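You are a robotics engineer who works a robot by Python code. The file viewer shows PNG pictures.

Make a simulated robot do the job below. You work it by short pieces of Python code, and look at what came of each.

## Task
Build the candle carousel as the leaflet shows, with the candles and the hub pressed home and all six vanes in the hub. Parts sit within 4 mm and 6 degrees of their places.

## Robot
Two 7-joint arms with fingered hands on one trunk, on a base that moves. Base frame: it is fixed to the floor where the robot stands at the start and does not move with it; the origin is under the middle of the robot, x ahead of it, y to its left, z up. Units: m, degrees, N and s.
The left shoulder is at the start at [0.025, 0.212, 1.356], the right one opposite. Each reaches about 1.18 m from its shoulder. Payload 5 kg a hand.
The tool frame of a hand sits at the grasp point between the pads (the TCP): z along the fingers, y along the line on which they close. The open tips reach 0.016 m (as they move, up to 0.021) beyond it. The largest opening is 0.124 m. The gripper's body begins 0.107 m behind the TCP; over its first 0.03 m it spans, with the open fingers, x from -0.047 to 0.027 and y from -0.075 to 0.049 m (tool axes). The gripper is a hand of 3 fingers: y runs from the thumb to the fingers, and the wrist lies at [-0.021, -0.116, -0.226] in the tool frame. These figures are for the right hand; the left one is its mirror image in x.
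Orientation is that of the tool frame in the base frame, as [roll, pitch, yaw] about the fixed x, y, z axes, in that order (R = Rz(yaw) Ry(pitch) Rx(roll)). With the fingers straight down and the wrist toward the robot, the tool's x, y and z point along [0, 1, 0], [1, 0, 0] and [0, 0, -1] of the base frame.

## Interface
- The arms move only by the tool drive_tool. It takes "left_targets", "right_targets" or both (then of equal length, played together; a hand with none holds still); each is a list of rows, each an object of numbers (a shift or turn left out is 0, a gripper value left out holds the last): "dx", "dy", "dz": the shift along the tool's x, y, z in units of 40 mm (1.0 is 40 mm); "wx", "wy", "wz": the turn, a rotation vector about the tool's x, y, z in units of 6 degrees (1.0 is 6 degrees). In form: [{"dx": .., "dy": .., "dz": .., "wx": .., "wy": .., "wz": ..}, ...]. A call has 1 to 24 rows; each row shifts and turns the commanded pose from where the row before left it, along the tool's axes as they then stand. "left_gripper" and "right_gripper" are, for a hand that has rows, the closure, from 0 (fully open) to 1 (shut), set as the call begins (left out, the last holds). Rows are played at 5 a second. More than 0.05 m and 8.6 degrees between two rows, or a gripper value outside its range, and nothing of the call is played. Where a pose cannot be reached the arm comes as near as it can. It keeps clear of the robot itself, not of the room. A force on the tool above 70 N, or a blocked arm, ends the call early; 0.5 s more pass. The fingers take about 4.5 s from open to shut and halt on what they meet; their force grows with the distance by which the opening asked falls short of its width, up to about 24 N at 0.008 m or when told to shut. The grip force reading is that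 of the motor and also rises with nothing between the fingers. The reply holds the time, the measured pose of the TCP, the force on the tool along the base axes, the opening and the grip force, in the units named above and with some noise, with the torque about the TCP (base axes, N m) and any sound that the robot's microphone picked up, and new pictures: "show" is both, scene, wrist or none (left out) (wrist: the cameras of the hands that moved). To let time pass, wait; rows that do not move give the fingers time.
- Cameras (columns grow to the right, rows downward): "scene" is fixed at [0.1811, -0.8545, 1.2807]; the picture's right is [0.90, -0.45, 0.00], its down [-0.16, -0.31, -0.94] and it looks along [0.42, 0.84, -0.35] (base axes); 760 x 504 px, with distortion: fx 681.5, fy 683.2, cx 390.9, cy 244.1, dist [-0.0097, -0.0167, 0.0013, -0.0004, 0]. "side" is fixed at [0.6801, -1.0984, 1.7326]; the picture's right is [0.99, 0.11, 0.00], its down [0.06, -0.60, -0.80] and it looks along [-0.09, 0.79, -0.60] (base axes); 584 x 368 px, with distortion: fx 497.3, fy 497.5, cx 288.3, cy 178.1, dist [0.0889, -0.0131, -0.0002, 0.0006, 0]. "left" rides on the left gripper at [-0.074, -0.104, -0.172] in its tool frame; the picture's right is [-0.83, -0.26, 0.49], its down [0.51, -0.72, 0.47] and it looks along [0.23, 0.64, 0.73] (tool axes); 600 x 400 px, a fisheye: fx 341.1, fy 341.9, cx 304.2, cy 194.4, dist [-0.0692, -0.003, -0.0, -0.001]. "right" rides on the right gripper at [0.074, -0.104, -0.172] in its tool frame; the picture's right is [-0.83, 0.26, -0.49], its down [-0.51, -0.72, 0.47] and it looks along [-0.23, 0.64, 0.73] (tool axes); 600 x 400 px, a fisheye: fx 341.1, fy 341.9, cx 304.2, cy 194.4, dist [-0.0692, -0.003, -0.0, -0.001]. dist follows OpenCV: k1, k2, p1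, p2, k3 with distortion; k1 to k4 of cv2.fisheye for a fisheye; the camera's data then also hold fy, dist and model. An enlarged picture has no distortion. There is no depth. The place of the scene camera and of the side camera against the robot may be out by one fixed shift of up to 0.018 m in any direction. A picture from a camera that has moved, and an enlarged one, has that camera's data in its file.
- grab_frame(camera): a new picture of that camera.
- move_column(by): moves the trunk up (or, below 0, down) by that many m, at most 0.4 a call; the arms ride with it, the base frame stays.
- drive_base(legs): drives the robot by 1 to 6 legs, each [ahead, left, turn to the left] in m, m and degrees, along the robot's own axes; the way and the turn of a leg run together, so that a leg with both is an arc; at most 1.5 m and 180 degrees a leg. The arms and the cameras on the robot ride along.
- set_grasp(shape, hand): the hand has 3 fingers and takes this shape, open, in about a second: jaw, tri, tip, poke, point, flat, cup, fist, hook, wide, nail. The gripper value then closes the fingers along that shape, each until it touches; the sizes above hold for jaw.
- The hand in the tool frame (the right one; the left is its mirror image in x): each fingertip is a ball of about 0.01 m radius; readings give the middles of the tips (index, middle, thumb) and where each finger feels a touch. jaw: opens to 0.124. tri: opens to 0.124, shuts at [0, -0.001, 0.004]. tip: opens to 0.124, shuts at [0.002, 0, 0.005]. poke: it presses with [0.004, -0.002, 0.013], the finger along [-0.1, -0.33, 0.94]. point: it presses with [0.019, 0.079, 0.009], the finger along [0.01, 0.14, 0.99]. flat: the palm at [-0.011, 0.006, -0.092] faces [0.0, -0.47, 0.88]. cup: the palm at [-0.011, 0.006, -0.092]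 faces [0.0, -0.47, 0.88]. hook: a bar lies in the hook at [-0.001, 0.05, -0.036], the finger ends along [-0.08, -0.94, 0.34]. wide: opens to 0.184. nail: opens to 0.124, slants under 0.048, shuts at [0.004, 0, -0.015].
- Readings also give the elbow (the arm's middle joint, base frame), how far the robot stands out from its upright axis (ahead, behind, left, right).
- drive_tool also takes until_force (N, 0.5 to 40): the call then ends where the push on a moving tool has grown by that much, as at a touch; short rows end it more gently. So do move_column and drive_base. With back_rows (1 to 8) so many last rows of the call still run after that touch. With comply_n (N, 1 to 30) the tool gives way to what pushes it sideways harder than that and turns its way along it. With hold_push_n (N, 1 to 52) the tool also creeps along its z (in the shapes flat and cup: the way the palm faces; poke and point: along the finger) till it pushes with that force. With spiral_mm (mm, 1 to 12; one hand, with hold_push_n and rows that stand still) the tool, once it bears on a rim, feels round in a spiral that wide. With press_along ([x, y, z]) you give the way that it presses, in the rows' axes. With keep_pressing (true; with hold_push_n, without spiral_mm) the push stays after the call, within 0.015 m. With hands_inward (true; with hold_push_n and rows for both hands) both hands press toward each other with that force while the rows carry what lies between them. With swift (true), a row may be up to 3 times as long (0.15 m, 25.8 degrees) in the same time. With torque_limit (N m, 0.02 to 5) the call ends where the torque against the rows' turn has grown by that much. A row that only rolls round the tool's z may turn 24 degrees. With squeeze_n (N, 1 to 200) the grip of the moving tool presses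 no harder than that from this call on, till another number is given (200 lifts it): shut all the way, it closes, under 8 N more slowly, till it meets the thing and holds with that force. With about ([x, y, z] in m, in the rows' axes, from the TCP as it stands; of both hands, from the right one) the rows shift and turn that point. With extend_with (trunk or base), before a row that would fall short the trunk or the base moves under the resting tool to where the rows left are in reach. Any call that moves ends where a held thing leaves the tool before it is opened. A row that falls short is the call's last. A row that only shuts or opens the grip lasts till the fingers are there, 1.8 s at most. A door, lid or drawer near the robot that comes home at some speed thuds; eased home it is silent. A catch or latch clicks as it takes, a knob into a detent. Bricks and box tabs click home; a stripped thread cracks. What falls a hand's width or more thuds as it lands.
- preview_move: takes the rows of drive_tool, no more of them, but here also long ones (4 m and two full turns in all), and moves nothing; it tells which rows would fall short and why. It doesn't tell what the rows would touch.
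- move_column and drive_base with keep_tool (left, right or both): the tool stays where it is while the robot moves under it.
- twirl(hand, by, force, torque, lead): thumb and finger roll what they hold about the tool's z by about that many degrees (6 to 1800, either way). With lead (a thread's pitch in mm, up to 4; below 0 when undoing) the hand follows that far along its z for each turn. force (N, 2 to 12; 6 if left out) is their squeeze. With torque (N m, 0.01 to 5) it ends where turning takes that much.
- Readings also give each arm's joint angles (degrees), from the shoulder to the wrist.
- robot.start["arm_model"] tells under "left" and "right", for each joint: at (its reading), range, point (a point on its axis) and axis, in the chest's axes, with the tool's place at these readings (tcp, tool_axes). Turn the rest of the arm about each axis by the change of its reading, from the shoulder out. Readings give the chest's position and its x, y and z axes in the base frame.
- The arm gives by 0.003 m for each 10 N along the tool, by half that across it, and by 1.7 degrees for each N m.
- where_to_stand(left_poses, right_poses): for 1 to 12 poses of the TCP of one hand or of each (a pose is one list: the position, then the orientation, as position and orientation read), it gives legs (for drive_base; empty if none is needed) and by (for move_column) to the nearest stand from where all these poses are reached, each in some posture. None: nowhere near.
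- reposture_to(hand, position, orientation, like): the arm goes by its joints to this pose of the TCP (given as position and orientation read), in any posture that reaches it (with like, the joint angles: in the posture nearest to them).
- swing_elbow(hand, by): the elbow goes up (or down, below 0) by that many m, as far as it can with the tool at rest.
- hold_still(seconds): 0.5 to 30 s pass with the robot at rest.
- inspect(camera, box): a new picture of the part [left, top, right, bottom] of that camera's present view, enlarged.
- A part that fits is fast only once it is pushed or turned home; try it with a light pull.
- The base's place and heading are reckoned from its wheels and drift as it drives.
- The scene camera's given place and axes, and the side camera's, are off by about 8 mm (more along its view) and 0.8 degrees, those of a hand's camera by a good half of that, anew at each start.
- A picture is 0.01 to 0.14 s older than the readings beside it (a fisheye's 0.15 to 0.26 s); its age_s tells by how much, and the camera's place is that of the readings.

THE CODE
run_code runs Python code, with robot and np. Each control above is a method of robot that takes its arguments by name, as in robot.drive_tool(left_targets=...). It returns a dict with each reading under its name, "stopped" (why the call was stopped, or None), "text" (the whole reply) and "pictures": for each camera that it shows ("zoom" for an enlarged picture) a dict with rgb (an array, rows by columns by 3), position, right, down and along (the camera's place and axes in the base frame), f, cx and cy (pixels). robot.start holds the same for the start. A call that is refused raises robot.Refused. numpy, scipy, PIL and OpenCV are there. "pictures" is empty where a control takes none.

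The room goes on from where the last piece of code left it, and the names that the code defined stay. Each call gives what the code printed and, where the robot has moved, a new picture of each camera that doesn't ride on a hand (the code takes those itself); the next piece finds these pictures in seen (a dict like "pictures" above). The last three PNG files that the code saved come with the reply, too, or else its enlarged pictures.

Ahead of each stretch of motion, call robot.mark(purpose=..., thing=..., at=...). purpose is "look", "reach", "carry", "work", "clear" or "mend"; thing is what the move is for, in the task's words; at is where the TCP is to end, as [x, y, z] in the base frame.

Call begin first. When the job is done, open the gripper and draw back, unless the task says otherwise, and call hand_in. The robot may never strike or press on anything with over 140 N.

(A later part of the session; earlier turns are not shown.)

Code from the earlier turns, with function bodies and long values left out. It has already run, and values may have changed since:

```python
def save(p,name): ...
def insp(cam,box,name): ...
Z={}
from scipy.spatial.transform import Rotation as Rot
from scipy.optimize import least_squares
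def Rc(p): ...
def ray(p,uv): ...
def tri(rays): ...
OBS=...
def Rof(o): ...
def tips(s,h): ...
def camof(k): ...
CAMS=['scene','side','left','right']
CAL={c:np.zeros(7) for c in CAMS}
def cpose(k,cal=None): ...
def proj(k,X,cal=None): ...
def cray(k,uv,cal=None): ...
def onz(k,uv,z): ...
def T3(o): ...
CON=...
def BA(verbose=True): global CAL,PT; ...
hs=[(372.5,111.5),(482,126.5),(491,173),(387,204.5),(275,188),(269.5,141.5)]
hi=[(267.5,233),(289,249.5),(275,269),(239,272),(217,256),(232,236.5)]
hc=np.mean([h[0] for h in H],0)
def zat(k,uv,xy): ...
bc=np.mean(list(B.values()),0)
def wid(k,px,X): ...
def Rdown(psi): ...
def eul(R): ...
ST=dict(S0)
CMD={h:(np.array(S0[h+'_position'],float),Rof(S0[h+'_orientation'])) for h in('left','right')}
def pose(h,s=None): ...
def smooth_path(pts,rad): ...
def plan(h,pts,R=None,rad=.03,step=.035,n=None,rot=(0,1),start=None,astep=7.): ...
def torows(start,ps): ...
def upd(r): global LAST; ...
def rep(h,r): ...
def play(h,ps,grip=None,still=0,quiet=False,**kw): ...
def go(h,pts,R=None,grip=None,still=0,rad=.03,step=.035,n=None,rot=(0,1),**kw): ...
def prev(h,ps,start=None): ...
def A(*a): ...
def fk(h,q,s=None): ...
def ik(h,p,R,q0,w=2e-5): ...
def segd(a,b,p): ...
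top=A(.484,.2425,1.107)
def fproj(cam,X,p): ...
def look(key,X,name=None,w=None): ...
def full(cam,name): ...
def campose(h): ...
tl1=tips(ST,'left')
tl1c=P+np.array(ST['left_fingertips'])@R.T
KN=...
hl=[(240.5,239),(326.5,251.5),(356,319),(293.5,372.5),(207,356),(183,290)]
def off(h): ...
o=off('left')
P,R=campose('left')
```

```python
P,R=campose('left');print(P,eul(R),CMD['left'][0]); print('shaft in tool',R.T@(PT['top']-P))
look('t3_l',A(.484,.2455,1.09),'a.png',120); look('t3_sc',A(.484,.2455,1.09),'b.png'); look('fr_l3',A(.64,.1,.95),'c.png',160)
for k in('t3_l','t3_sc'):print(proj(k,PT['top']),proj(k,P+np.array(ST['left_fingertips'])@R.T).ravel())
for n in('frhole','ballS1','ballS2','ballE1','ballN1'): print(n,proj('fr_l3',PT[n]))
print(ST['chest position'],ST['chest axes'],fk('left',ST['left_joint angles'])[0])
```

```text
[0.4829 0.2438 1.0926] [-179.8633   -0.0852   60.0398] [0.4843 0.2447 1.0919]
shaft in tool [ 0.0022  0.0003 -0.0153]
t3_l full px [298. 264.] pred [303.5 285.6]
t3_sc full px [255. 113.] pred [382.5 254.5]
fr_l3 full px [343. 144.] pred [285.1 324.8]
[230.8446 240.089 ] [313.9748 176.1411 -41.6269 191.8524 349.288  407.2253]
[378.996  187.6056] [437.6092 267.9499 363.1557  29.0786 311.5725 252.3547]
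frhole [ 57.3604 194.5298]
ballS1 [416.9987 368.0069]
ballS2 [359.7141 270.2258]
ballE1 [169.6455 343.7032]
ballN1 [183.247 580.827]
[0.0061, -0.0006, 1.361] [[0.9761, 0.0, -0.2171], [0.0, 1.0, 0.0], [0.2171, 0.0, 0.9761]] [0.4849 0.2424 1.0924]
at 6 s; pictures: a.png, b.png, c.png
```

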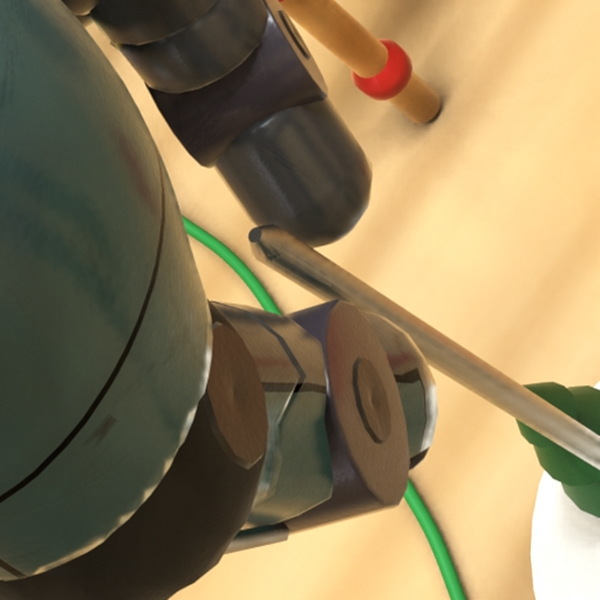

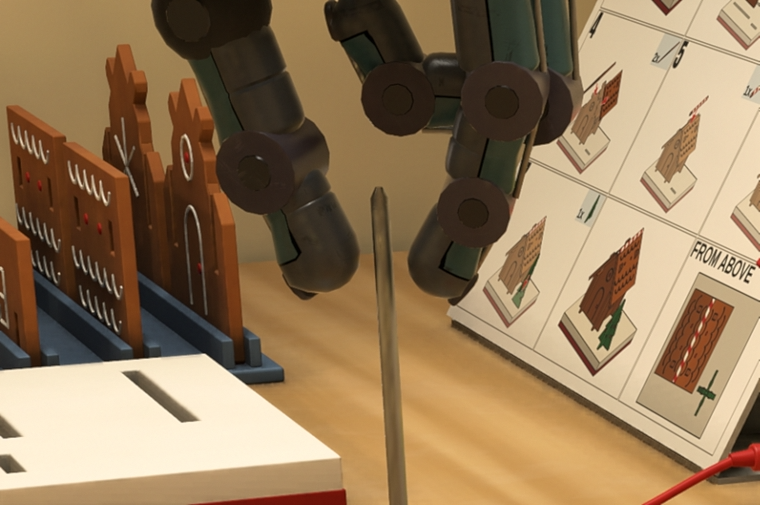

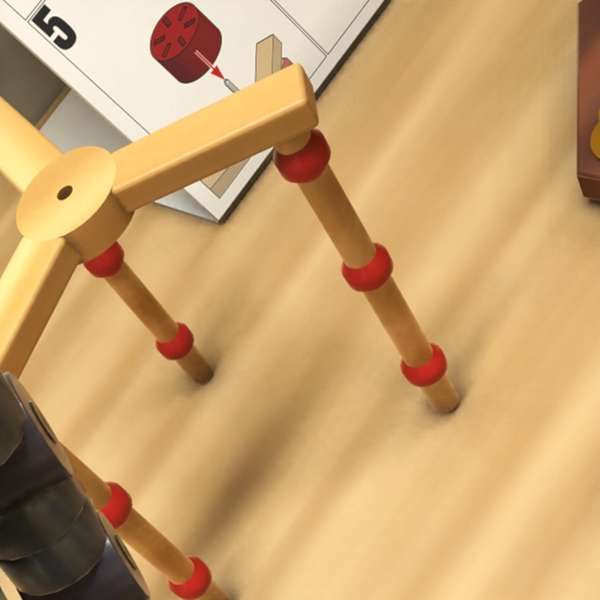

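```python
print(LAST['text'])
print(campose('right')[0])
look('can_r3',PT['wick2'],'a.png',110)
print([proj('can_r3',PT['wick%d'%i]) for i in(1,2,3)])
o,d=cray('t3_l',(255.5,235)); 
for z in(-.0133,-.0143,-.0153):
    ot=R.T@(o-P);dt=R.T@d;print(ot+dt*(z-ot[2])/dt[2])
o,d=cray('t3_l',(311,184));ot=R.T@(o-P);dt=R.T@d;print(ot+dt*(.005-ot[2])/dt[2])
```

```text
time: 5.9
left_position: [0.4833, 0.2431, 1.0929]
left_orientation: [-179.9, -0.1, 60.0]
left_force: [0.7, 0.2, -0.2]
left_moment: [0.01, 0.03, 0.04]
left_finger_gap: 0.0166
left_grip_force: 0.0
left_shape: tip
left_fingertips: [[-0.0032, 0.0163, 0.005], [0.0127, -0.0041, -0.0556], [0.0005, -0.0189, 0.0021]]
left_joint angles: [28.3, 55.6, -8.7, 139.5, 60.4, -86.2, 19.4]
left_elbow: [0.1325, 0.6034, 1.1025]
right_position: [0.5814, -0.5266, 1.159]
right_orientation: [-180.0, 0.0, 90.0]
right_force: [-0.5, 0.8, -0.3]
right_moment: [0.01, -0.03, 0.0]
right_finger_gap: 0.1236
right_grip_force: 0.0
right_shape: jaw
right_fingertips: [[0.0089, 0.0716, 0.0041], [-0.0161, 0.0711, 0.005], [-0.0001, -0.0718, 0.0013]]
right_joint angles: [4.5, 83.4, 16.4, 115.1, 72.4, -66.4, 25.4]
right_elbow: [0.0509, -0.6881, 1.3078]
left joints allow a turn about the tool's z of: [220.0, -20.0]
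trunk travel left (down, up): [-0.539, 0.025]
robot x, y, heading: [-0.0016, -0.0002, -0.1]
stands out: [0.677, 0.26, 0.7, 0.769]
chest position: [0.0061, -0.0006, 1.361]
chest axes: [[0.9761, 0.0, -0.2171], [0.0, 1.0, 0.0], [0.2171, 0.0, 0.9761]]
[ 0.5814 -0.5267  1.159 ]
can_r3 full px [147. 143.] pred [352.1 332.3]
[array([176.8672, 229.1997]), array([352.0912, 332.2554]), array([514.908 , 428.4578])]
[-0.0004  0.0004 -0.0133]
[-0.0008 -0.0003 -0.0143]
[-0.0013 -0.0009 -0.0153]
[-0.0024  0.0154  0.005 ]
at 6 s; pictures: a.png
```

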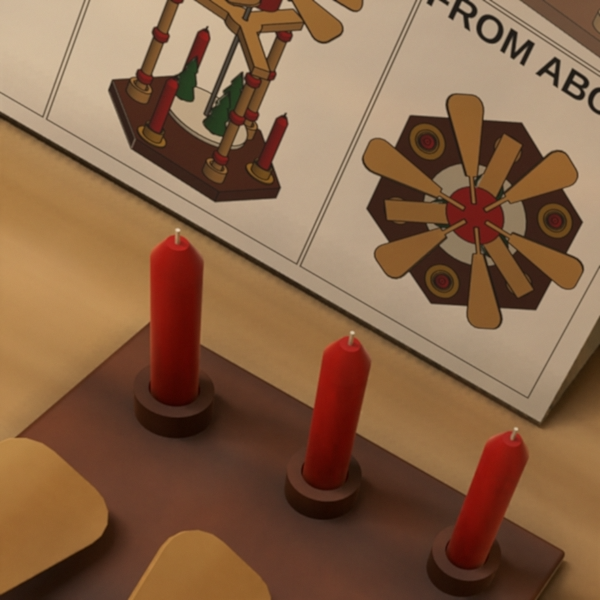

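```python
r=robot.hold_still(seconds=.5);upd(r);rep('left',r)
P,R=campose('left');print(P,eul(R),CMD['left'][0]); print('shaft in tool',R.T@(PT['top']-P))
look('t4_l',A(.484,.2455,1.09),'a.png',120); look('t4_sc',A(.484,.2455,1.09),'b.png')
for k in('t4_l','t4_sc'):print(proj(k,PT['top']),proj(k,P+np.array(ST['left_fingertips'])@R.T).ravel())
```

```text
t=6.4 stop=None pos=[0.4833 0.2433 1.0929] err=[-0.9573 -1.4354  0.9597] ori=[-179.9, -0.2, 60.1] F=[0.7, 0.9, 0.0] M=[0.0, 0.02, 0.02] gap=0.0167 gf=0.0
   tips=[[-0.003, 0.0175, 0.0052], [0.0127, -0.0041, -0.0556], [0.0005, -0.0189, 0.0021]] q=[28.3, 55.6, -8.6, 139.5, 60.3, -86.2, 19.4] {'left_mean force': [0.12, -0.15, -0.09], 'right_mean force': [0.02, -0.08, -0.08]}
[0.4829 0.244  1.0926] [-179.8941   -0.1076   60.0504] [0.4843 0.2447 1.0919]
shaft in tool [ 0.002   0.0004 -0.0153]
t4_l full px [298. 264.] pred [304.5 284.1]
t4_sc full px [255. 113.] pred [382.5 254.5]
[231.8859 238.5289] [311.3581 170.4829 -41.6269 191.8524 349.288  407.2253]
[378.996  187.6056] [442.0409 268.5262 362.8201  29.037  311.3929 252.3122]
at 6 s; pictures: scene, side, a.png, b.png
```

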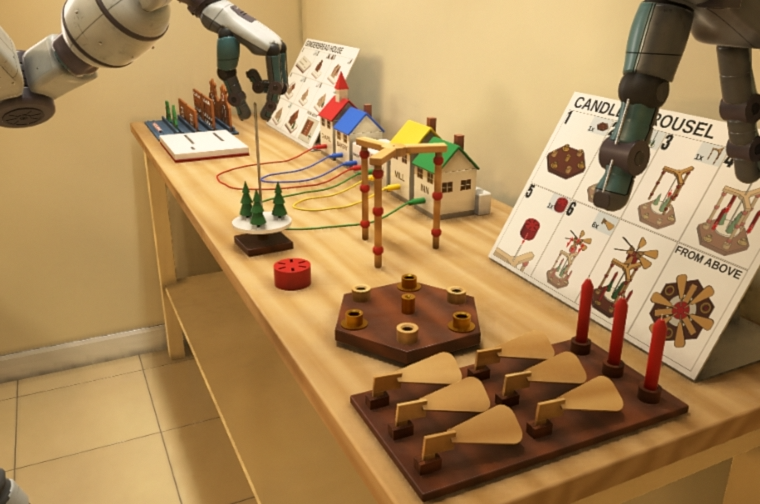

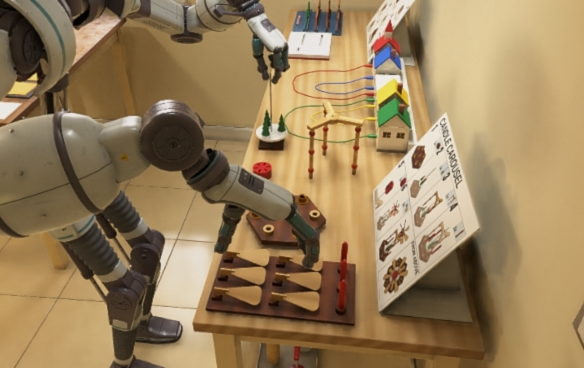

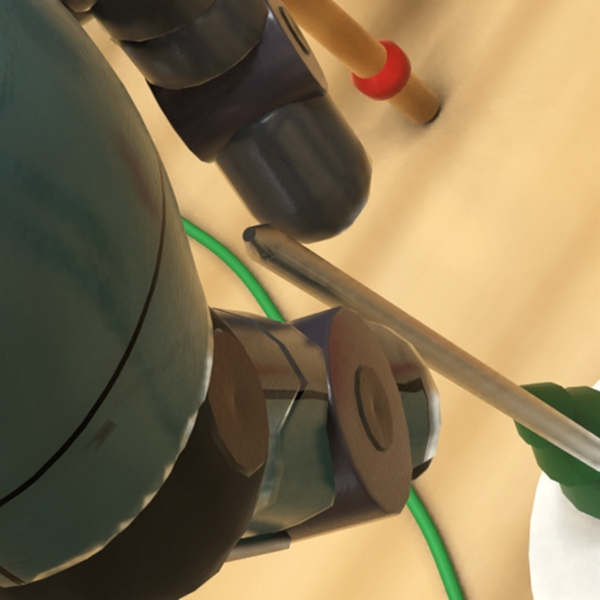

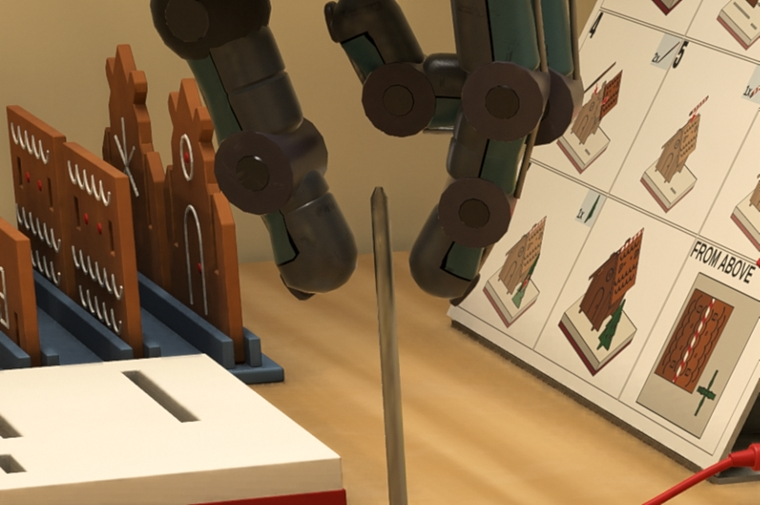

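```python
look('fr_l4',A(.64,.1,.95),None,160); look('base_l4',bc,None,115); look('hub_l4',hc,None,80)
p,R=CMD['left']
r=go('left',[p+R@A(.0018,0,0)],n=2,grip=1,still=4,squeeze_n=10)
P,R=campose('left');print(P,eul(R))
look('t5_l',A(.484,.2455,1.09),'a.png',120); look('t5_sc',A(.484,.2455,1.09),'b.png'); look('t5b_sc',A(.484,.2455,.92),'c.png')
```

```text
fr_l4 full px [343. 144.] pred [281.8 324.3]
base_l4 full px [467.  66.] pred [228.2 366. ]
hub_l4 full px [469. 193.] pred [277.7 305.7]
t=8.8 stop=None pos=[0.4862 0.2457 1.0912] err=[ 1.0427 -0.5942 -0.7403] ori=[-179.9, -0.2, 60.1] F=[-0.4, -0.5, -0.1] M=[-0.01, 0.02, 0.0] gap=0.0048 gf=9.8
   tips=[[-0.003, 0.0085, 0.0054], [0.013, -0.0033, -0.0714], [0.0001, -0.0112, 0.0031]] q=[28.1, 55.8, -8.4, 139.3, 60.4, -86.0, 19.1] {'left_mean force': [0.07, 0.24, -0.17], 'left_touch': [[-0.0023, 0.0018, 0.0049], None, [-0.0019, -0.0027, 0.0029]], 'right_mean force': [0.0, -0.2, 0.31], "left joints allow a turn about the tool's z of": [210.0, -20.0]}
[0.4858 0.2457 1.0924] [-179.9249   -0.1355   59.9597]
t5_l full px [303. 264.] pred [304.9 284.9]
t5_sc full px [255. 113.] pred [382.5 254.5]
t5b_sc full px [262. 213.] pred [385.  254.7]
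at 9 s; pictures: scene, side, a.png, b.png, c.png
```

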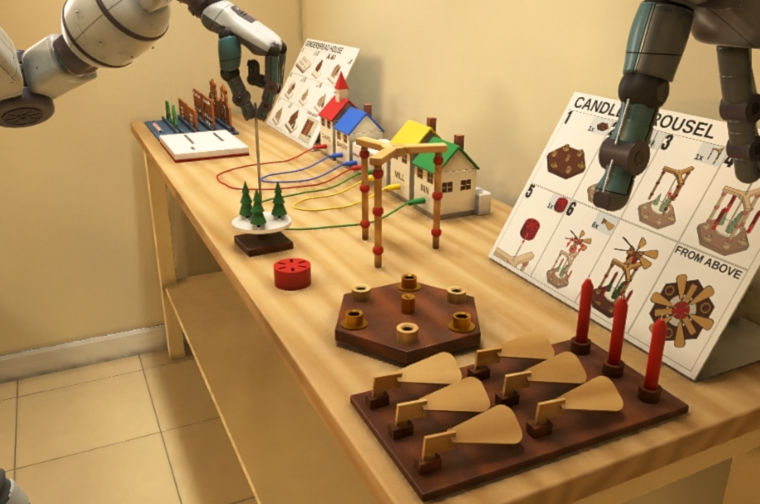

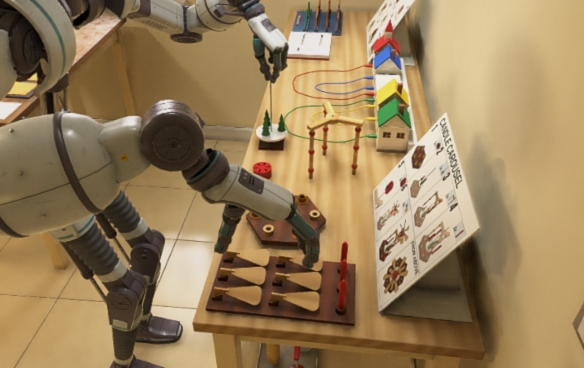

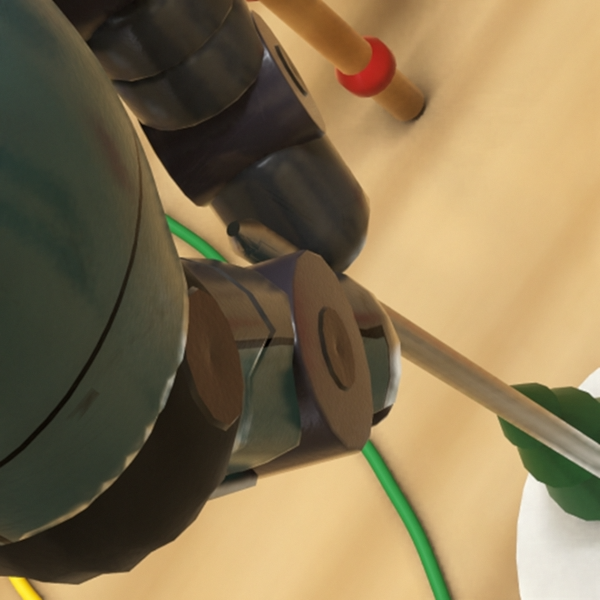

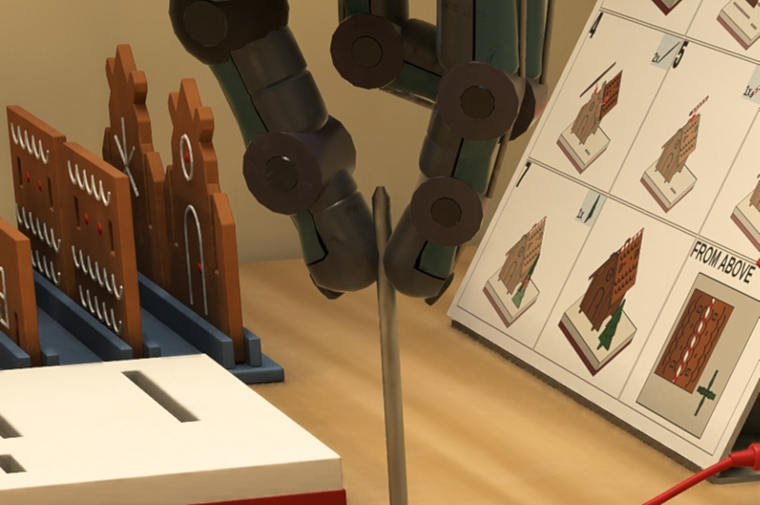

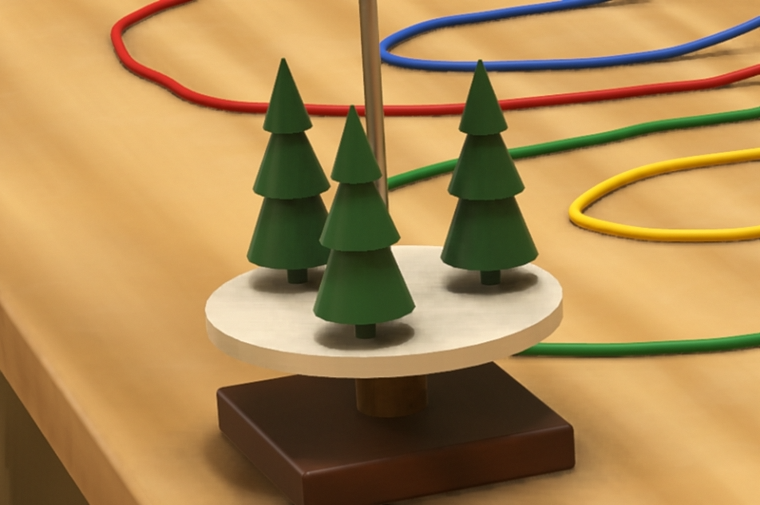

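```python
robot.mark(purpose='carry',thing='shaft with the tree plate',at=[.571,-.129,1.104])
p,R=CMD['left']
r=go('left',[p+A(0,0,.055)],step=.012,still=2)
P,R=campose('left');print(P,eul(R))
look('t6_sc',A(.484,.2455,.955),'a.png',150); look('t6_si',A(.484,.2455,1.03),'b.png',160); look('t6_l',A(.484,.2455,1.06),'c.png',170);look('t6t_sc',A(.484,.2455,1.13))
for k in('t6_sc','t6_si','t6_l'):print([proj(k,PT[n]+A(0,0,.055)) for n in('tree1','tree2','tree3')])
```

```text
t=10.9 stop=None pos=[0.4864 0.2475 1.1459] err=[ 1.2427  1.2058 -1.0403] ori=[-179.9, -0.2, 60.1] F=[-0.4, -0.2, -1.0] M=[0.02, -0.01, 0.01] gap=0.0048 gf=10.4
   tips=[[-0.003, 0.0085, 0.0054], [0.013, -0.0033, -0.0714], [0.0001, -0.0112, 0.0031]] q=[36.3, 56.4, -8.4, 139.4, 66.4, -91.1, 21.6] {'left_mean force': [-0.05, -0.12, -0.76], 'left_touch': [[-0.0017, 0.0025, 0.004], None, [-0.0025, -0.0028, 0.002]], 'right_mean force': [-0.34, 0.12, 0.68], "left joints allow a turn about the tool's z of": [210.0, -20.0]}
[0.485  0.2482 1.1477] [-179.8955   -0.1047   60.0033]
t6_sc full px [261. 194.] pred [382.9 255.7]
t6_si full px [271.  97.] pred [294.5 185.6]
t6_l full px [354. 291.] pred [269.5 252.5]
t6t_sc full px [254.  88.] pred [384.9 253.7]
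[array([293.4058,  29.5001]), array([349.1209,  63.4188]), array([460.7644,  30.9471])]
[array([278.3004, 171.5947]), array([274.0289, 202.186 ]), array([332.4368, 188.8877])]
[array([301.7522, 394.6263]), array([391.7657, 235.7758]), array([232.7156, 225.4507])]
at 11 s; pictures: scene, side, a.png, b.png, c.png
```

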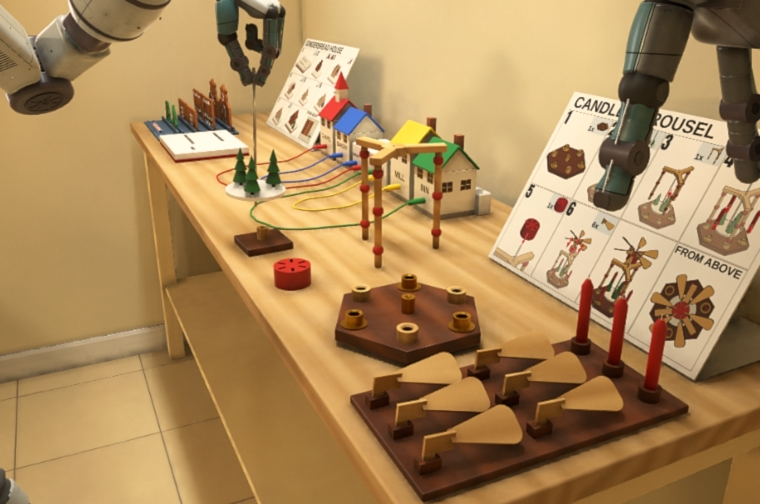

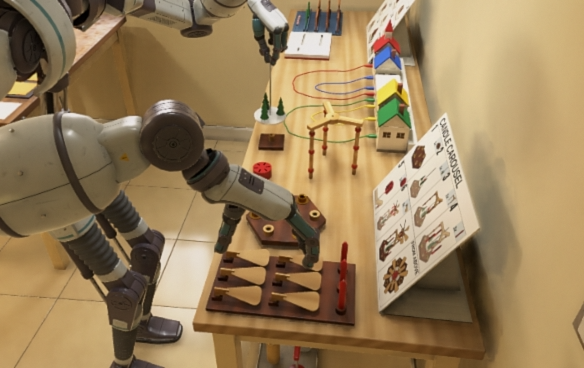

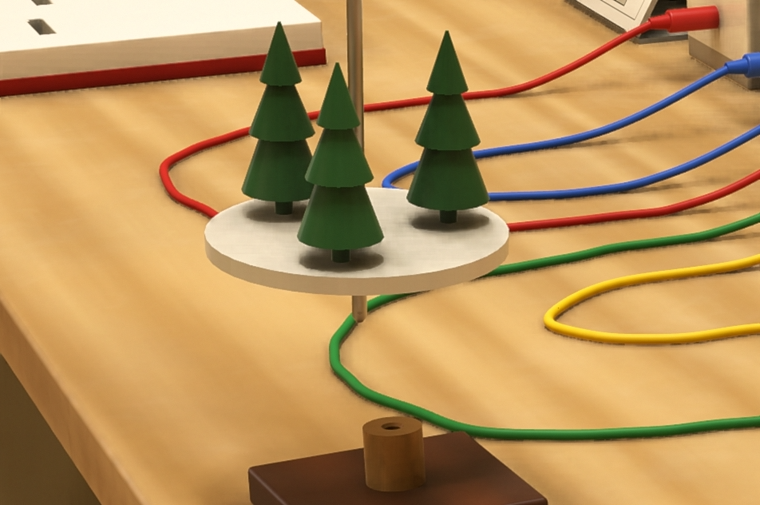

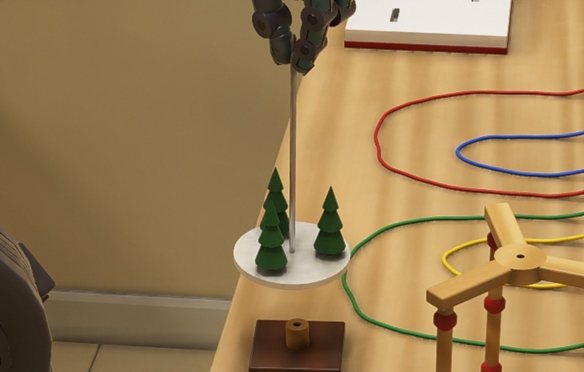

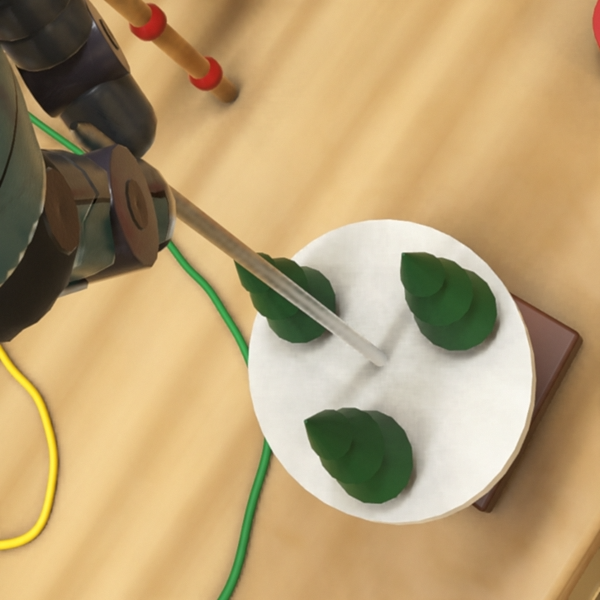

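```python
save(Z['base_l4'],'a.png');save(Z['fr_l4'],'b.png');save(Z['t6t_sc'],'c.png')
for n in('cupN','sockE','cupSE','sockS','cupW','sockNW','bear','wick1'): print(n,proj('base_l4',PT[n]))
for n in('frhole','ballS1','ballS2','ballE1','ballN1'): print(n,proj('fr_l4',PT[n]))
t=[T3([('t6_sc',a),('t6_si',b),('t6_l',c)]) for a,b,c in [((279.5,21),(275.5,166),(304,421)),((337,62),(270.5,196),(401.5,252.5)),((446.5,30),(330.5,186),(234,256))]]
print(t,np.mean([x[0] for x in t],0))
print(T3([('t6_si',(292.5,251.5)),('t6_l',(381,358)),('t6_sc',(357.5,230))]))
```

```text
cupN [ 76.8037 468.852 ]
sockE [ 80.6241 361.8601]
cupSE [214.4692 266.4925]
sockS [381.8955 268.8846]
cupW [418.1471 381.9836]
sockNW [241.7361 487.0784]
bear [225.3176 360.312 ]
wick1 [90.8605 19.1801]
frhole [ 54.4911 194.1726]
ballS1 [413.5068 367.4198]
ballS2 [356.3073 269.7455]
ballE1 [166.5598 343.2614]
ballN1 [180.1369 579.8881]
[(array([0.4625, 0.2787, 1.0297]), [0.7, 0.8, 1.5]), (array([0.4663, 0.2234, 1.0288]), [1.6, 2.2, 1.7]), (array([0.512 , 0.2546, 1.0262]), [1.2, 0.9, 2.0])] [0.4803 0.2522 1.0282]
(array([0.4776, 0.2545, 0.9618]), [1.8, 2.6, 0.9])
at 11 s; pictures: a.png, b.png, c.png
```

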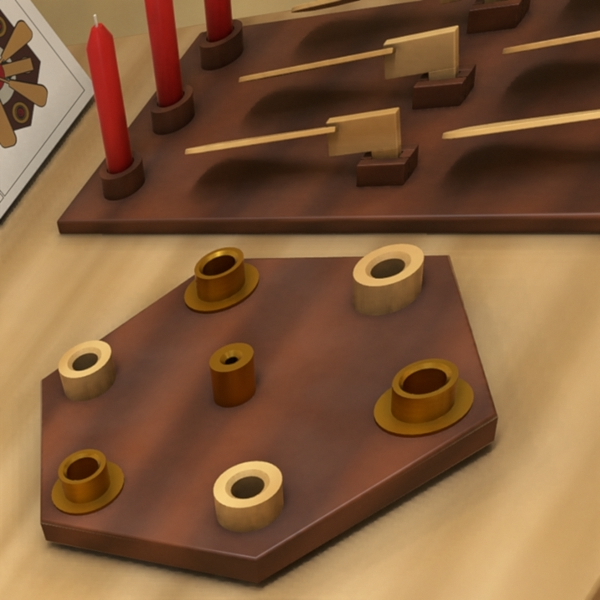

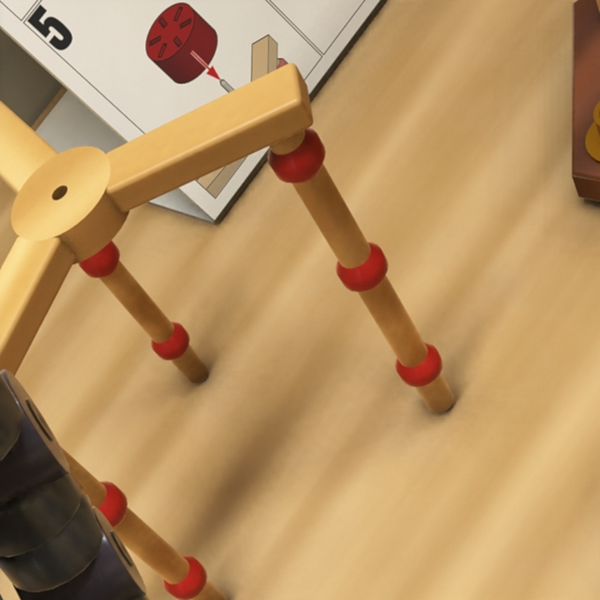

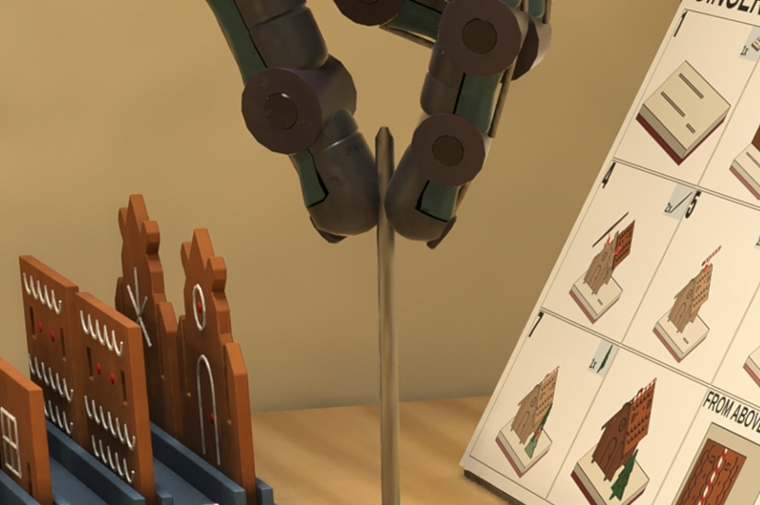

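```python
DP={}
def grp(k): return tuple(np.round(Z[k]['position'],4)) if camof(k) in('left','right') else None
def cpose(k,cal=None,dp=None):
    cal=cal or CAL; p=Z[k]; c=cal[camof(k)]; dp=DP if dp is None else dp
    if '_R' not in p: p['_R']=Rc(p)
    R=p['_R']; d=dp.get(grp(k),np.zeros(6))
    return np.array(p['position'])+R@c[:3]+d[:3], R@Rot.from_rotvec(c[3:6]+d[3:]).as_matrix(), p['f']*(1+c[6])
gL0,gR0,g1=grp('lf_l0'),grp('rf_r0'),grp('t1_l')
KN=[(k,uv,X,s,(g1 if k.startswith('t1') else gL0 if k.startswith('lf') else gR0)) for k,uv,X,s in KN]
for n,uv in dict(cupN=(83,465.5),sockE=(85.5,358.5),cupSE=(219.5,262),sockS=(388,265),cupW=(425,378.5),sockNW=(248,484),bear=(231,356.5),wick1=(97,14)).items(): OBS[n].append(('base_l4',uv))
for n,uv in dict(frhole=(60,192.5),ballS1=(419,365),ballS2=(362,267),ballE1=(170,341),ballN1=(185,578)).items(): OBS[n].append(('fr_l4',uv))
OBS['top']+=[('t4_l',(249,234))]
def BA(verbose=True,thr=.0006):
    global CAL,PT
    names=list(OBS); G=sorted({grp(k) for n in names for k,_ in OBS[n]}-{None}); ng=len(G)
    x0=np.concatenate([CAL[c] for c in CAMS]+[DP.get(g,np.zeros(6)) for g in G]+[T3(OBS[n])[0] for n in names]); b=28+6*ng
    keys=sorted({k for n in names for k,_ in OBS[n]}|{k[0] for k in KN}); ki={k:i for i,k in enumerate(keys)}
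    ob=[(ki[k],i,uv) for i,n in enumerate(names) for k,uv in OBS[n]]
    K=np.array([o[0] for o in ob]+[ki[k[0]] for k in KN]); I=np.array([o[1] for o in ob]); UV=np.array([o[2] for o in ob]+[k[1] for k in KN],float)-np.array([[Z[k]['cx'],Z[k]['cy']] for k in keys])[K]
    sg=np.array([{'side':.0005,'scene':.00025}.get(camof(keys[o[0]]),.00025) for o in ob]+[k[3] for k in KN])
    def un(x): return {c:x[7*i:7*i+7] for i,c in enumerate(CAMS)},{g:x[28+6*i:34+6*i] for i,g in enumerate(G)},x[b:].reshape(-1,3)
    def res(x,show=False):
        cal,dp,PP=un(x); P=dict(zip(names,PP)); r=[]
        cp=[cpose(k,cal,dp) for k in keys]; O=np.array([c[0] for c in cp])[K];RR=np.array([c[1] for c in cp])[K];F=np.array([c[2] for c in cp])[K]
        X=np.r_[PP[I],[k[2]+dp[k[4]][:3] for k in KN]]
        q=np.einsum('ni,nij->nj',X-O,RR); d=np.c_[UV/F[:,None],np.ones(len(F))]; d/=np.linalg.norm(d,axis=1)[:,None]
        v=q-d*(q*d).sum(1)[:,None]; r.append((v/sg[:,None]).ravel())
        if show:
            for j in np.where(np.linalg.norm(v,axis=1)>thr)[0]: print(' res',names[I[j]] if j<len(I) else 'KN',keys[K[j]],(v[j]*1000).round(1))
        for c in CAMS:
            s=1 if c in('scene','side') else .55
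            r+= [cal[c][:3]/(.009 if s==1 else .003),cal[c][3:6]/(.008*s),[cal[c][6]/.001]]
        for g in G: r+=[dp[g][:3]/.001,dp[g][3:]/.0008]
        for c in CON: r.append(np.atleast_1d(c(P)))
        return np.concatenate(r)
    s=least_squares(res,x0,loss='soft_l1',f_scale=1.5,x_scale=.001)
    CAL,dp,PP=un(s.x); PT=dict(zip(names,PP)); DP.update(dp)
    res(s.x,True)
    for c in CAMS: print(c,CAL[c][:3]*1000,np.degrees(CAL[c][3:6]),round(CAL[c][6],5))
    for g in G: print(np.array(g),(DP[g][:3]*1000).round(1),np.degrees(DP[g][3:]).round(2))
    if verbose:
        for n in names: print(n,PT[n])
BA()
t=[T3([('t6_sc',a),('t6_si',b),('t6_l',c)]) for a,b,c in [((279.5,21),(275.5,166),(304,421)),((337,62),(270.5,196),(401.5,252.5)),((446.5,30),(330.5,186),(234,256))]]
print(t,np.mean([x[0] for x in t],0))
t=[T3([('t6_sc',a),('t6_si',b)]) for a,b,c in [((279.5,21),(275.5,166),(304,421)),((337,62),(270.5,196),(401.5,252.5)),((446.5,30),(330.5,186),(234,256))]]
print(t,np.mean([x[0] for x in t],0))
```

```text
res cupN base_si [-0.   0.7 -0. ]
 res sockE base_l0 [-0.3 -0.1  0.5]
 res hexS base_si [ 0.8 -0.2  0.1]
 res tree2 rot_si [0.4 1.2 0.2]
 res ballS2 fr_si [-0.1 -0.9 -0. ]
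 res wick2 tray_si [ 0.2  1.  -0.2]
 res traySE tray_si [-1.1 -0.3  0.2]
 res KN lf_sc [-0.6 -0.6  0. ]
 res KN rf_sc [ 1.   0.8 -0.4]
 res KN rf_si [ 0.4 -1.   0.2]
 res KN rf_si [-0.5 -0.9  0.2]
 res KN lf_si [ 0.9  0.4 -0.1]
 res KN rf_r0 [-0.1  1.2  0. ]
 res KN rt_r0 [ 0.3 -1.5  0.9]
 res KN t1_sc [-0.4 -0.9 -0.3]
 res KN t1_sc [ 0.7 -0.5  0. ]
 res KN t1_l [ 0.5  0.7 -0.1]
 res KN t1_si [1.1 0.2 0.1]
 res KN t1_si [-0.4 -1.  -0.2]
scene [ 4.8246 -6.5667 13.5316] [-0.2016 -0.2107 -0.3794] 0.0005
side [ 1.0027 -5.7109 -2.8439] [0.2089 0.014  0.0869] -0.00026
left [-0.7037  0.2993 -1.7432] [-0.1993  0.0145 -0.0678] -0.00026
right [0.5856 3.4645 3.8143] [-0.4597 -0.1193  0.0508] 0.00029
[0.3567 0.2312 1.2636] [ 1.2  0.1 -0.2] [-0.02  0.    0.01]
[0.3579 0.2308 1.3034] [-0.5 -1.5 -0. ] [ 0.02  0.02 -0.01]
[ 0.4783 -0.4534  1.3302] [-1.   0.3 -0.2] [-0.01 -0.    0.  ]
[ 0.7537 -0.0252  1.3025] [0.2 0.7 0.3] [-0.   -0.01 -0.  ]
cupN [ 0.6068 -0.0614  0.8994]
sockE [ 0.6444 -0.128   0.8993]
sockS [ 0.5342 -0.1959  0.8992]
hexS [ 0.5206 -0.2221  0.8837]
tree1 [0.4657 0.2721 0.9729]
tree2 [0.4698 0.2193 0.9724]
tree3 [0.5148 0.2457 0.9732]
frhole [0.6737 0.1242 1.0431]
ballS1 [0.6206 0.0712 0.8905]
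ballS2 [0.6207 0.0711 0.9556]
ballE1 [0.7462 0.1045 0.8904]
ballE2 [0.7462 0.1045 0.9556]
ballN1 [0.6544 0.1965 0.8904]
ballN2 [0.6544 0.1966 0.9557]
wick1 [ 0.7206 -0.2927  0.9711]
wick2 [ 0.7199 -0.3488  0.971 ]
wick3 [ 0.7187 -0.4045  0.9711]
traySE [ 0.7466 -0.4332  0.8715]
cupSE [ 0.6104 -0.1966  0.8992]
cupW [ 0.492  -0.1322  0.8993]
sockNW [ 0.5305 -0.0663  0.8992]
bear [ 0.57   -0.1299  0.9056]
top [0.4834 0.2438 1.1081]
hs0 [0.4825 0.0876 0.8913]
hs1 [0.4948 0.0752 0.8913]
hs2 [0.4903 0.0584 0.8912]
hs3 [0.4734 0.0538 0.8912]
hs4 [0.4609 0.0661 0.8912]
hs5 [0.4655 0.0831 0.8912]
[(array([0.462 , 0.2788, 1.0294]), [0.9, 0.4, 1.2]), (array([0.4659, 0.2234, 1.0285]), [1.7, 1.9, 1.3]), (array([0.5116, 0.2548, 1.026 ]), [1.3, 0.5, 1.7])] [0.4798 0.2523 1.028 ]
[(array([0.4626, 0.2779, 1.0299]), [0.1, 0.1]), (array([0.4666, 0.2258, 1.0279]), [1.5, 1.5]), (array([0.5122, 0.253 , 1.0271]), [0.1, 0.1])] [0.4805 0.2522 1.0283]
at 11 s; pictures: none, as the robot has not moved
```

```python
def fit(M,obs,p0,R0=np.eye(3),fixed=(),prior=None,free=None,show=True):
    """M: model points; obs: (name,key,uv[,sigma]); fixed: (landmark,key,uv)"""
    G=sorted({grp(o[1]) for o in list(obs)+list(fixed)}-{None})
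    nf=0 if free is None else len(free)
    def res(x,sh=False):
        dp={g:x[6+nf+6*i:12+nf+6*i] for i,g in enumerate(G)}; R=Rot.from_rotvec(x[3:6]).as_matrix()@R0; r=[]
        MM=M(x[6:6+nf]) if nf else M
        for j,o in enumerate(list(obs)+list(fixed)):
            n,k,uv=o[:3]; X=x[:3]+R@MM[n] if j<len(obs) else PT[n]
            c,RR,f=cpose(k,None,dp); q=(X-c)@RR; d=A((uv[0]-Z[k]['cx'])/f,(uv[1]-Z[k]['cy'])/f,1); d/=np.linalg.norm(d); v=q-d*(q@d)
            r.append(v/(o[3] if len(o)>3 else {'side':.0005}.get(camof(k),.00025)))
            if sh and np.linalg.norm(v)>.0005: print('  res',n,k,(v*1000).round(1))
        for g in G: r+=[dp[g][:3]/.001,dp[g][3:]/.0008]
        if prior: r.append(np.atleast_1d(prior(x[:3],R,x[6:6+nf])))
        return np.concatenate(r)
    s=least_squares(res,np.r_[p0,0,0,0,[] if free is None else free,np.zeros(6*len(G))],loss='soft_l1',f_scale=1.5,x_scale=.001); x=s.x
    R=Rot.from_rotvec(x[3:6]).as_matrix()@R0
    for i,g in enumerate(G): DP[g]=x[6+nf+6*i:12+nf+6*i]
    if show:
        res(x,True); sd=np.sqrt(np.diag(np.linalg.pinv(s.jac.T@s.jac)))
        print('p',x[:3],'eul',eul(R).round(2),'free',x[6:6+nf],'sd mm',(sd[:3]*1000).round(2),'deg',np.degrees(sd[3:6]).round(2),'dp',[(DP[g][:3]*1000).round(1) for g in G])
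    return x[:3],R,x[6:6+nf]
rc=(PT['tree1']+PT['tree2']+PT['tree3'])/3; print([np.linalg.norm(PT['tree%d'%i]-rc) for i in(1,2,3)],np.linalg.norm(PT['top']-rc))
def pol(r,a,z=0): return A(r*np.cos(np.radians(a)),r*np.sin(np.radians(a)),z)
def MR(f): # origin: lower tip; f= length, tree radius, disc top below the top
    L=f[0]; return dict(tip=A(0,0,0),top=A(0,0,L),tree3=pol(f[1],0,L-.1353),tree1=pol(f[1],120,L-.1353),tree2=pol(f[1],240,L-.1353),disc=A(0,0,L-f[2]))
ob=[('tree1','t6_sc',(279.5,21)),('tree2','t6_sc',(337,62)),('tree3','t6_sc',(446.5,30)),('tree1','t6_si',(275.5,166)),('tree3','t6_si',(330.5,186)),
('tree1','t6_l',(304,421),.0005),('tree2','t6_l',(401.5,252.5),.0005),('tree3','t6_l',(234,256),.001),('disc','t6_l',(381,358),.0005),('disc','t6_sc',(357.5,232),.0005),('disc','t6_si',(292,253)),('top','t6t_sc',(384.5,127)),('top','t6_l',(77,127),.0005),('tip','t6_sc',(360,321))]
p,R,f=fit(MR,ob,A(.476,.256,.93),free=[.235,.031,.2])
ROT=(p,R,f); print(R[:,2],p+R@A(0,0,f[0]))
```

```text
[np.float64(0.03184214785141903), np.float64(0.02971610193815004), np.float64(0.031364244053451826)] 0.13523855555069325
  res tree3 t6_l [-0.5 -0.8  0.3]
  res disc t6_l [-1.  -0.2  0.4]
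  res disc t6_sc [0.1 0.7 0.1]
p [0.4769 0.2558 0.93  ] eul [2.71 1.97 4.43] free [0.2335 0.0319 0.2027] sd mm [0.23 0.66 0.34] deg [0.19 0.1  0.3 ] dp [array([ 2.1, -0.4, -0.3])]
[ 0.0379 -0.0446  0.9983] [0.4857 0.2454 1.1631]
at 11 s; pictures: none, as the robot has not moved
```

```python
def align(a,b):
    a=a/np.linalg.norm(a);b=b/np.linalg.norm(b);c=np.cross(a,b);s=np.linalg.norm(c)
    return Rot.from_rotvec(c/max(s,1e-12)*np.arctan2(s,a@b)).as_matrix()
def Rz(a): return Rot.from_euler('z',a,degrees=True).as_matrix()
UP=A(0,0,1)
Q=Rz(-2.5)@align(ROT[1][:,2],UP); p,R=CMD['left']
tg=PT['bear']+A(0,0,.009)+Q@(p-ROT[0])
r=go('left',[tg+A(0,0,.02),tg],Q@R,rad=.03,step=.028,still=3)
X=PT['bear']
look('t7_sc',X+A(0,0,.04),'a.png',190); look('t7_l',X+A(0,0,.04),'b.png',150); look('t7_si',X+A(0,0,.11),'c.png',170);look('t7t_sc',X+A(0,0,.23));look('t7t_l',X+A(0,0,.23))
```

```text
t=15.2 stop=None pos=[ 0.5705 -0.1304  1.1302] err=[ 0.4668 -0.6387 -1.7009] ori=[177.0, 0.8, 57.3] F=[0.0, 0.4, -0.8] M=[-0.01, 0.03, -0.01] gap=0.0031 gf=9.7
   tips=[[-0.003, 0.0085, 0.0054], [0.0127, -0.0018, -0.071], [0.0001, -0.0112, 0.0031]] q=[64.9, 15.4, -51.6, 120.9, 36.1, -98.8, 39.6] {'left_mean force': [0.01, -0.2, -0.66], 'left_touch': [[-0.0023, 0.0021, 0.0039], None, [-0.0024, -0.0014, 0.0043]], 'right_mean force': [-0.26, -0.08, -0.42], "left joints allow a turn about the tool's z of": [220.0, -110.0]}
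t7_sc full px [409. 268.] pred [383.  255.4]
t7_l full px [384. 321.] pred [251.3 239.8]
t7_si full px [286. 176.] pred [294.1 186.5]
t7t_sc full px [411. 119.] pred [380.1 254.2]
t7t_l full px [293. 259.] pred [306.5 290.8]
at 15 s; pictures: scene, side, a.png, b.png, c.png
```

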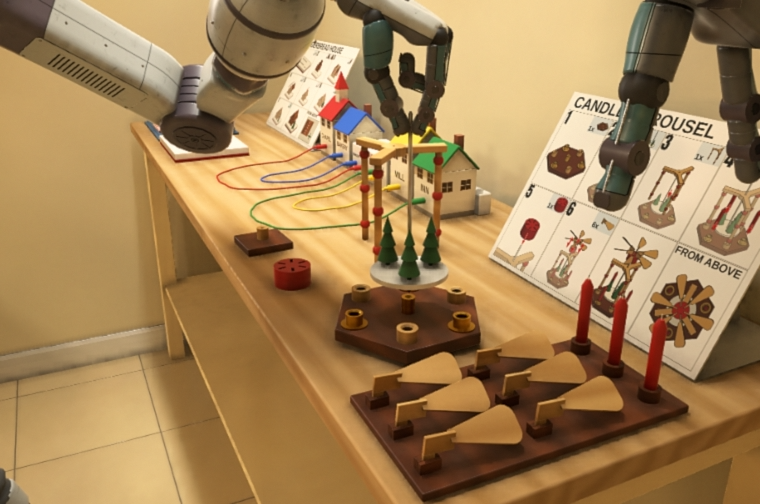

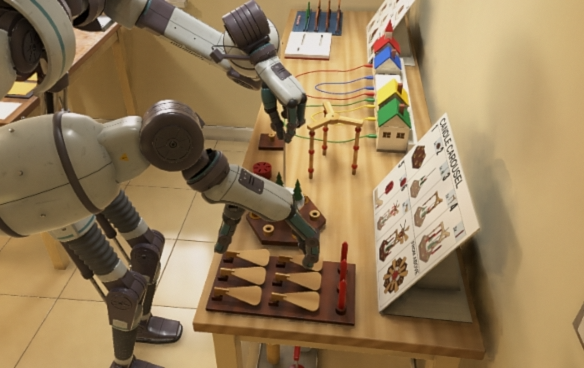

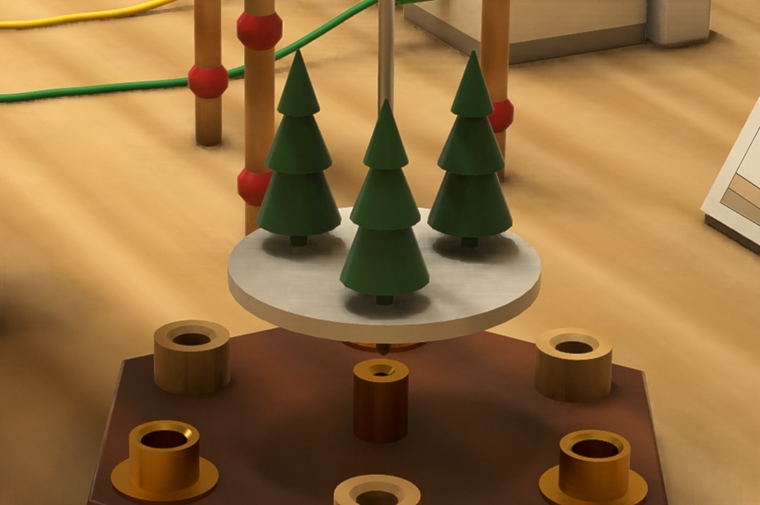

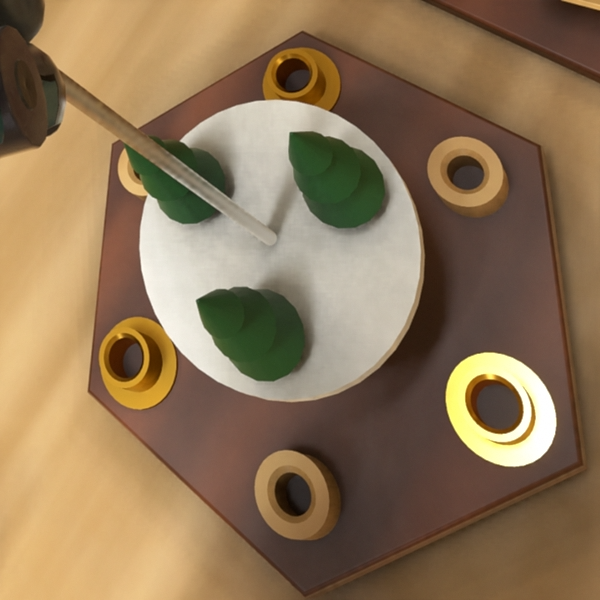

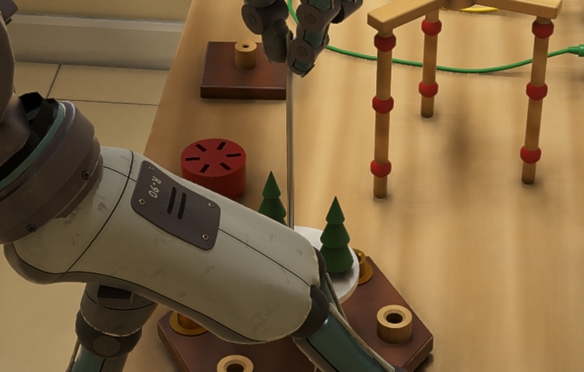

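```python
fx=[('cupSE','t7_l',(290.5,73)),('sockS','t7_l',(465,171.5)),('cupW','t7_l',(499,408.5)),('sockNW','t7_l',(292.5,495)),('cupN','t7_l',(123.5,357.5))]
for n,k,uv in fx: OBS[n].append((k,uv))
BA(False); print(PT['bear'])
MRot=MR(ROT[2])
ob=[('tree1','t7_sc',(298,47)),('tree2','t7_sc',(386,98)),('tree3','t7_sc',(473.5,49)),('tree1','t7_si',(271,170)),('tree3','t7_si',(336,195)),
('tree1','t7_l',(196,300),.0005),('tree2','t7_l',(289.5,132),.0005),('tree3','t7_l',(125,145),.001),('disc','t7_l',(270,238.5),.0005),('tip','t7_sc',(383.5,354.5))]
p,R,f=fit(MRot,ob,PT['bear']+A(0,0,.009),fixed=fx)
print((p-PT['bear'])*1000,R[:,2],proj('t7t_sc',p+R@MRot['top']),proj('t7t_l',p+R@MRot['top']))
save(Z['t7t_sc'],'a.png');save(Z['t7t_l'],'b.png')
```

```text
res cupN base_si [-0.   0.7 -0. ]
 res hexS base_si [ 0.8 -0.2  0.1]
 res tree2 rot_si [0.4 1.2 0.2]
 res ballS2 fr_si [-0.1 -0.9 -0. ]
 res wick2 tray_si [ 0.2  1.  -0.2]
 res traySE tray_si [-1.  -0.3  0.2]
 res cupSE t7_l [ 0.7  0.  -0.2]
 res cupW t7_l [-0.8 -0.6  0.8]
 res KN lf_sc [-0.6 -0.6  0. ]
 res KN lf_sc [0.2 0.6 0.1]
 res KN rf_sc [ 0.5  0.4 -0.1]
 res KN rf_sc [ 1.   0.9 -0.4]
 res KN rf_si [ 0.5 -1.   0.2]
 res KN rf_si [-0.5 -1.   0.2]
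 res KN lf_si [ 0.9  0.4 -0.1]
 res KN rf_r0 [-0.2  1.2  0. ]
 res KN rt_r0 [ 0.3 -1.5  0.9]
 res KN t1_sc [-0.4 -1.  -0.3]
 res KN t1_sc [ 0.7 -0.6 -0. ]
 res KN t1_l [ 0.5  0.6 -0. ]
 res KN t1_si [1.1 0.2 0.1]
 res KN t1_si [-0.4 -1.  -0.2]
scene [ 4.0911 -6.8859 12.7094] [-0.2166 -0.1826 -0.3718] 0.00047
side [ 0.591  -5.9609 -3.4988] [0.2014 0.0163 0.1041] -0.00029
left [-0.7534  0.4447 -1.6665] [-0.1877  0.0254 -0.0483] -0.00048
right [0.5993 3.3628 3.6841] [-0.4865 -0.1106  0.0499] 0.00032
[0.3567 0.2312 1.2636] [ 0.9 -0.   0.1] [-0.02 -0.    0.01]
[0.3579 0.2308 1.3034] [-0.9 -1.6  0.3] [ 0.02  0.01 -0.02]
[ 0.4358 -0.1293  1.298 ] [ 1.   0.6 -1.6] [-0.01 -0.    0.02]
[ 0.4783 -0.4534  1.3302] [-1.3  0.1  0.1] [-0.01 -0.    0.  ]
[ 0.7537 -0.0252  1.3025] [0.  0.3 0.5] [-0.   -0.01 -0.01]
[ 0.5696 -0.1301  0.9057]
  res tree1 t7_l [-0.1 -0.6  0.3]
  res tree2 t7_l [-0.3 -0.4  0.2]
  res tree3 t7_l [-1.4 -3.3  1.2]
  res disc t7_l [-1.  -1.4  0.8]
  res cupSE t7_l [ 0.9  0.2 -0.3]
  res cupW t7_l [-0.8 -0.5  0.7]
p [ 0.5677 -0.1344  0.9133] eul [-0.7  -0.01  2.5 ] free [] sd mm [0.39 0.57 0.23] deg [0.3  0.22 0.34] dp [array([ 1.2,  0.5, -1.2])]
[-1.842  -4.3333  7.6041] [-0.0007  0.0122  0.9999] [375.4415 200.3826] [279.1454 242.0535]
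at 15 s; pictures: a.png, b.png
```

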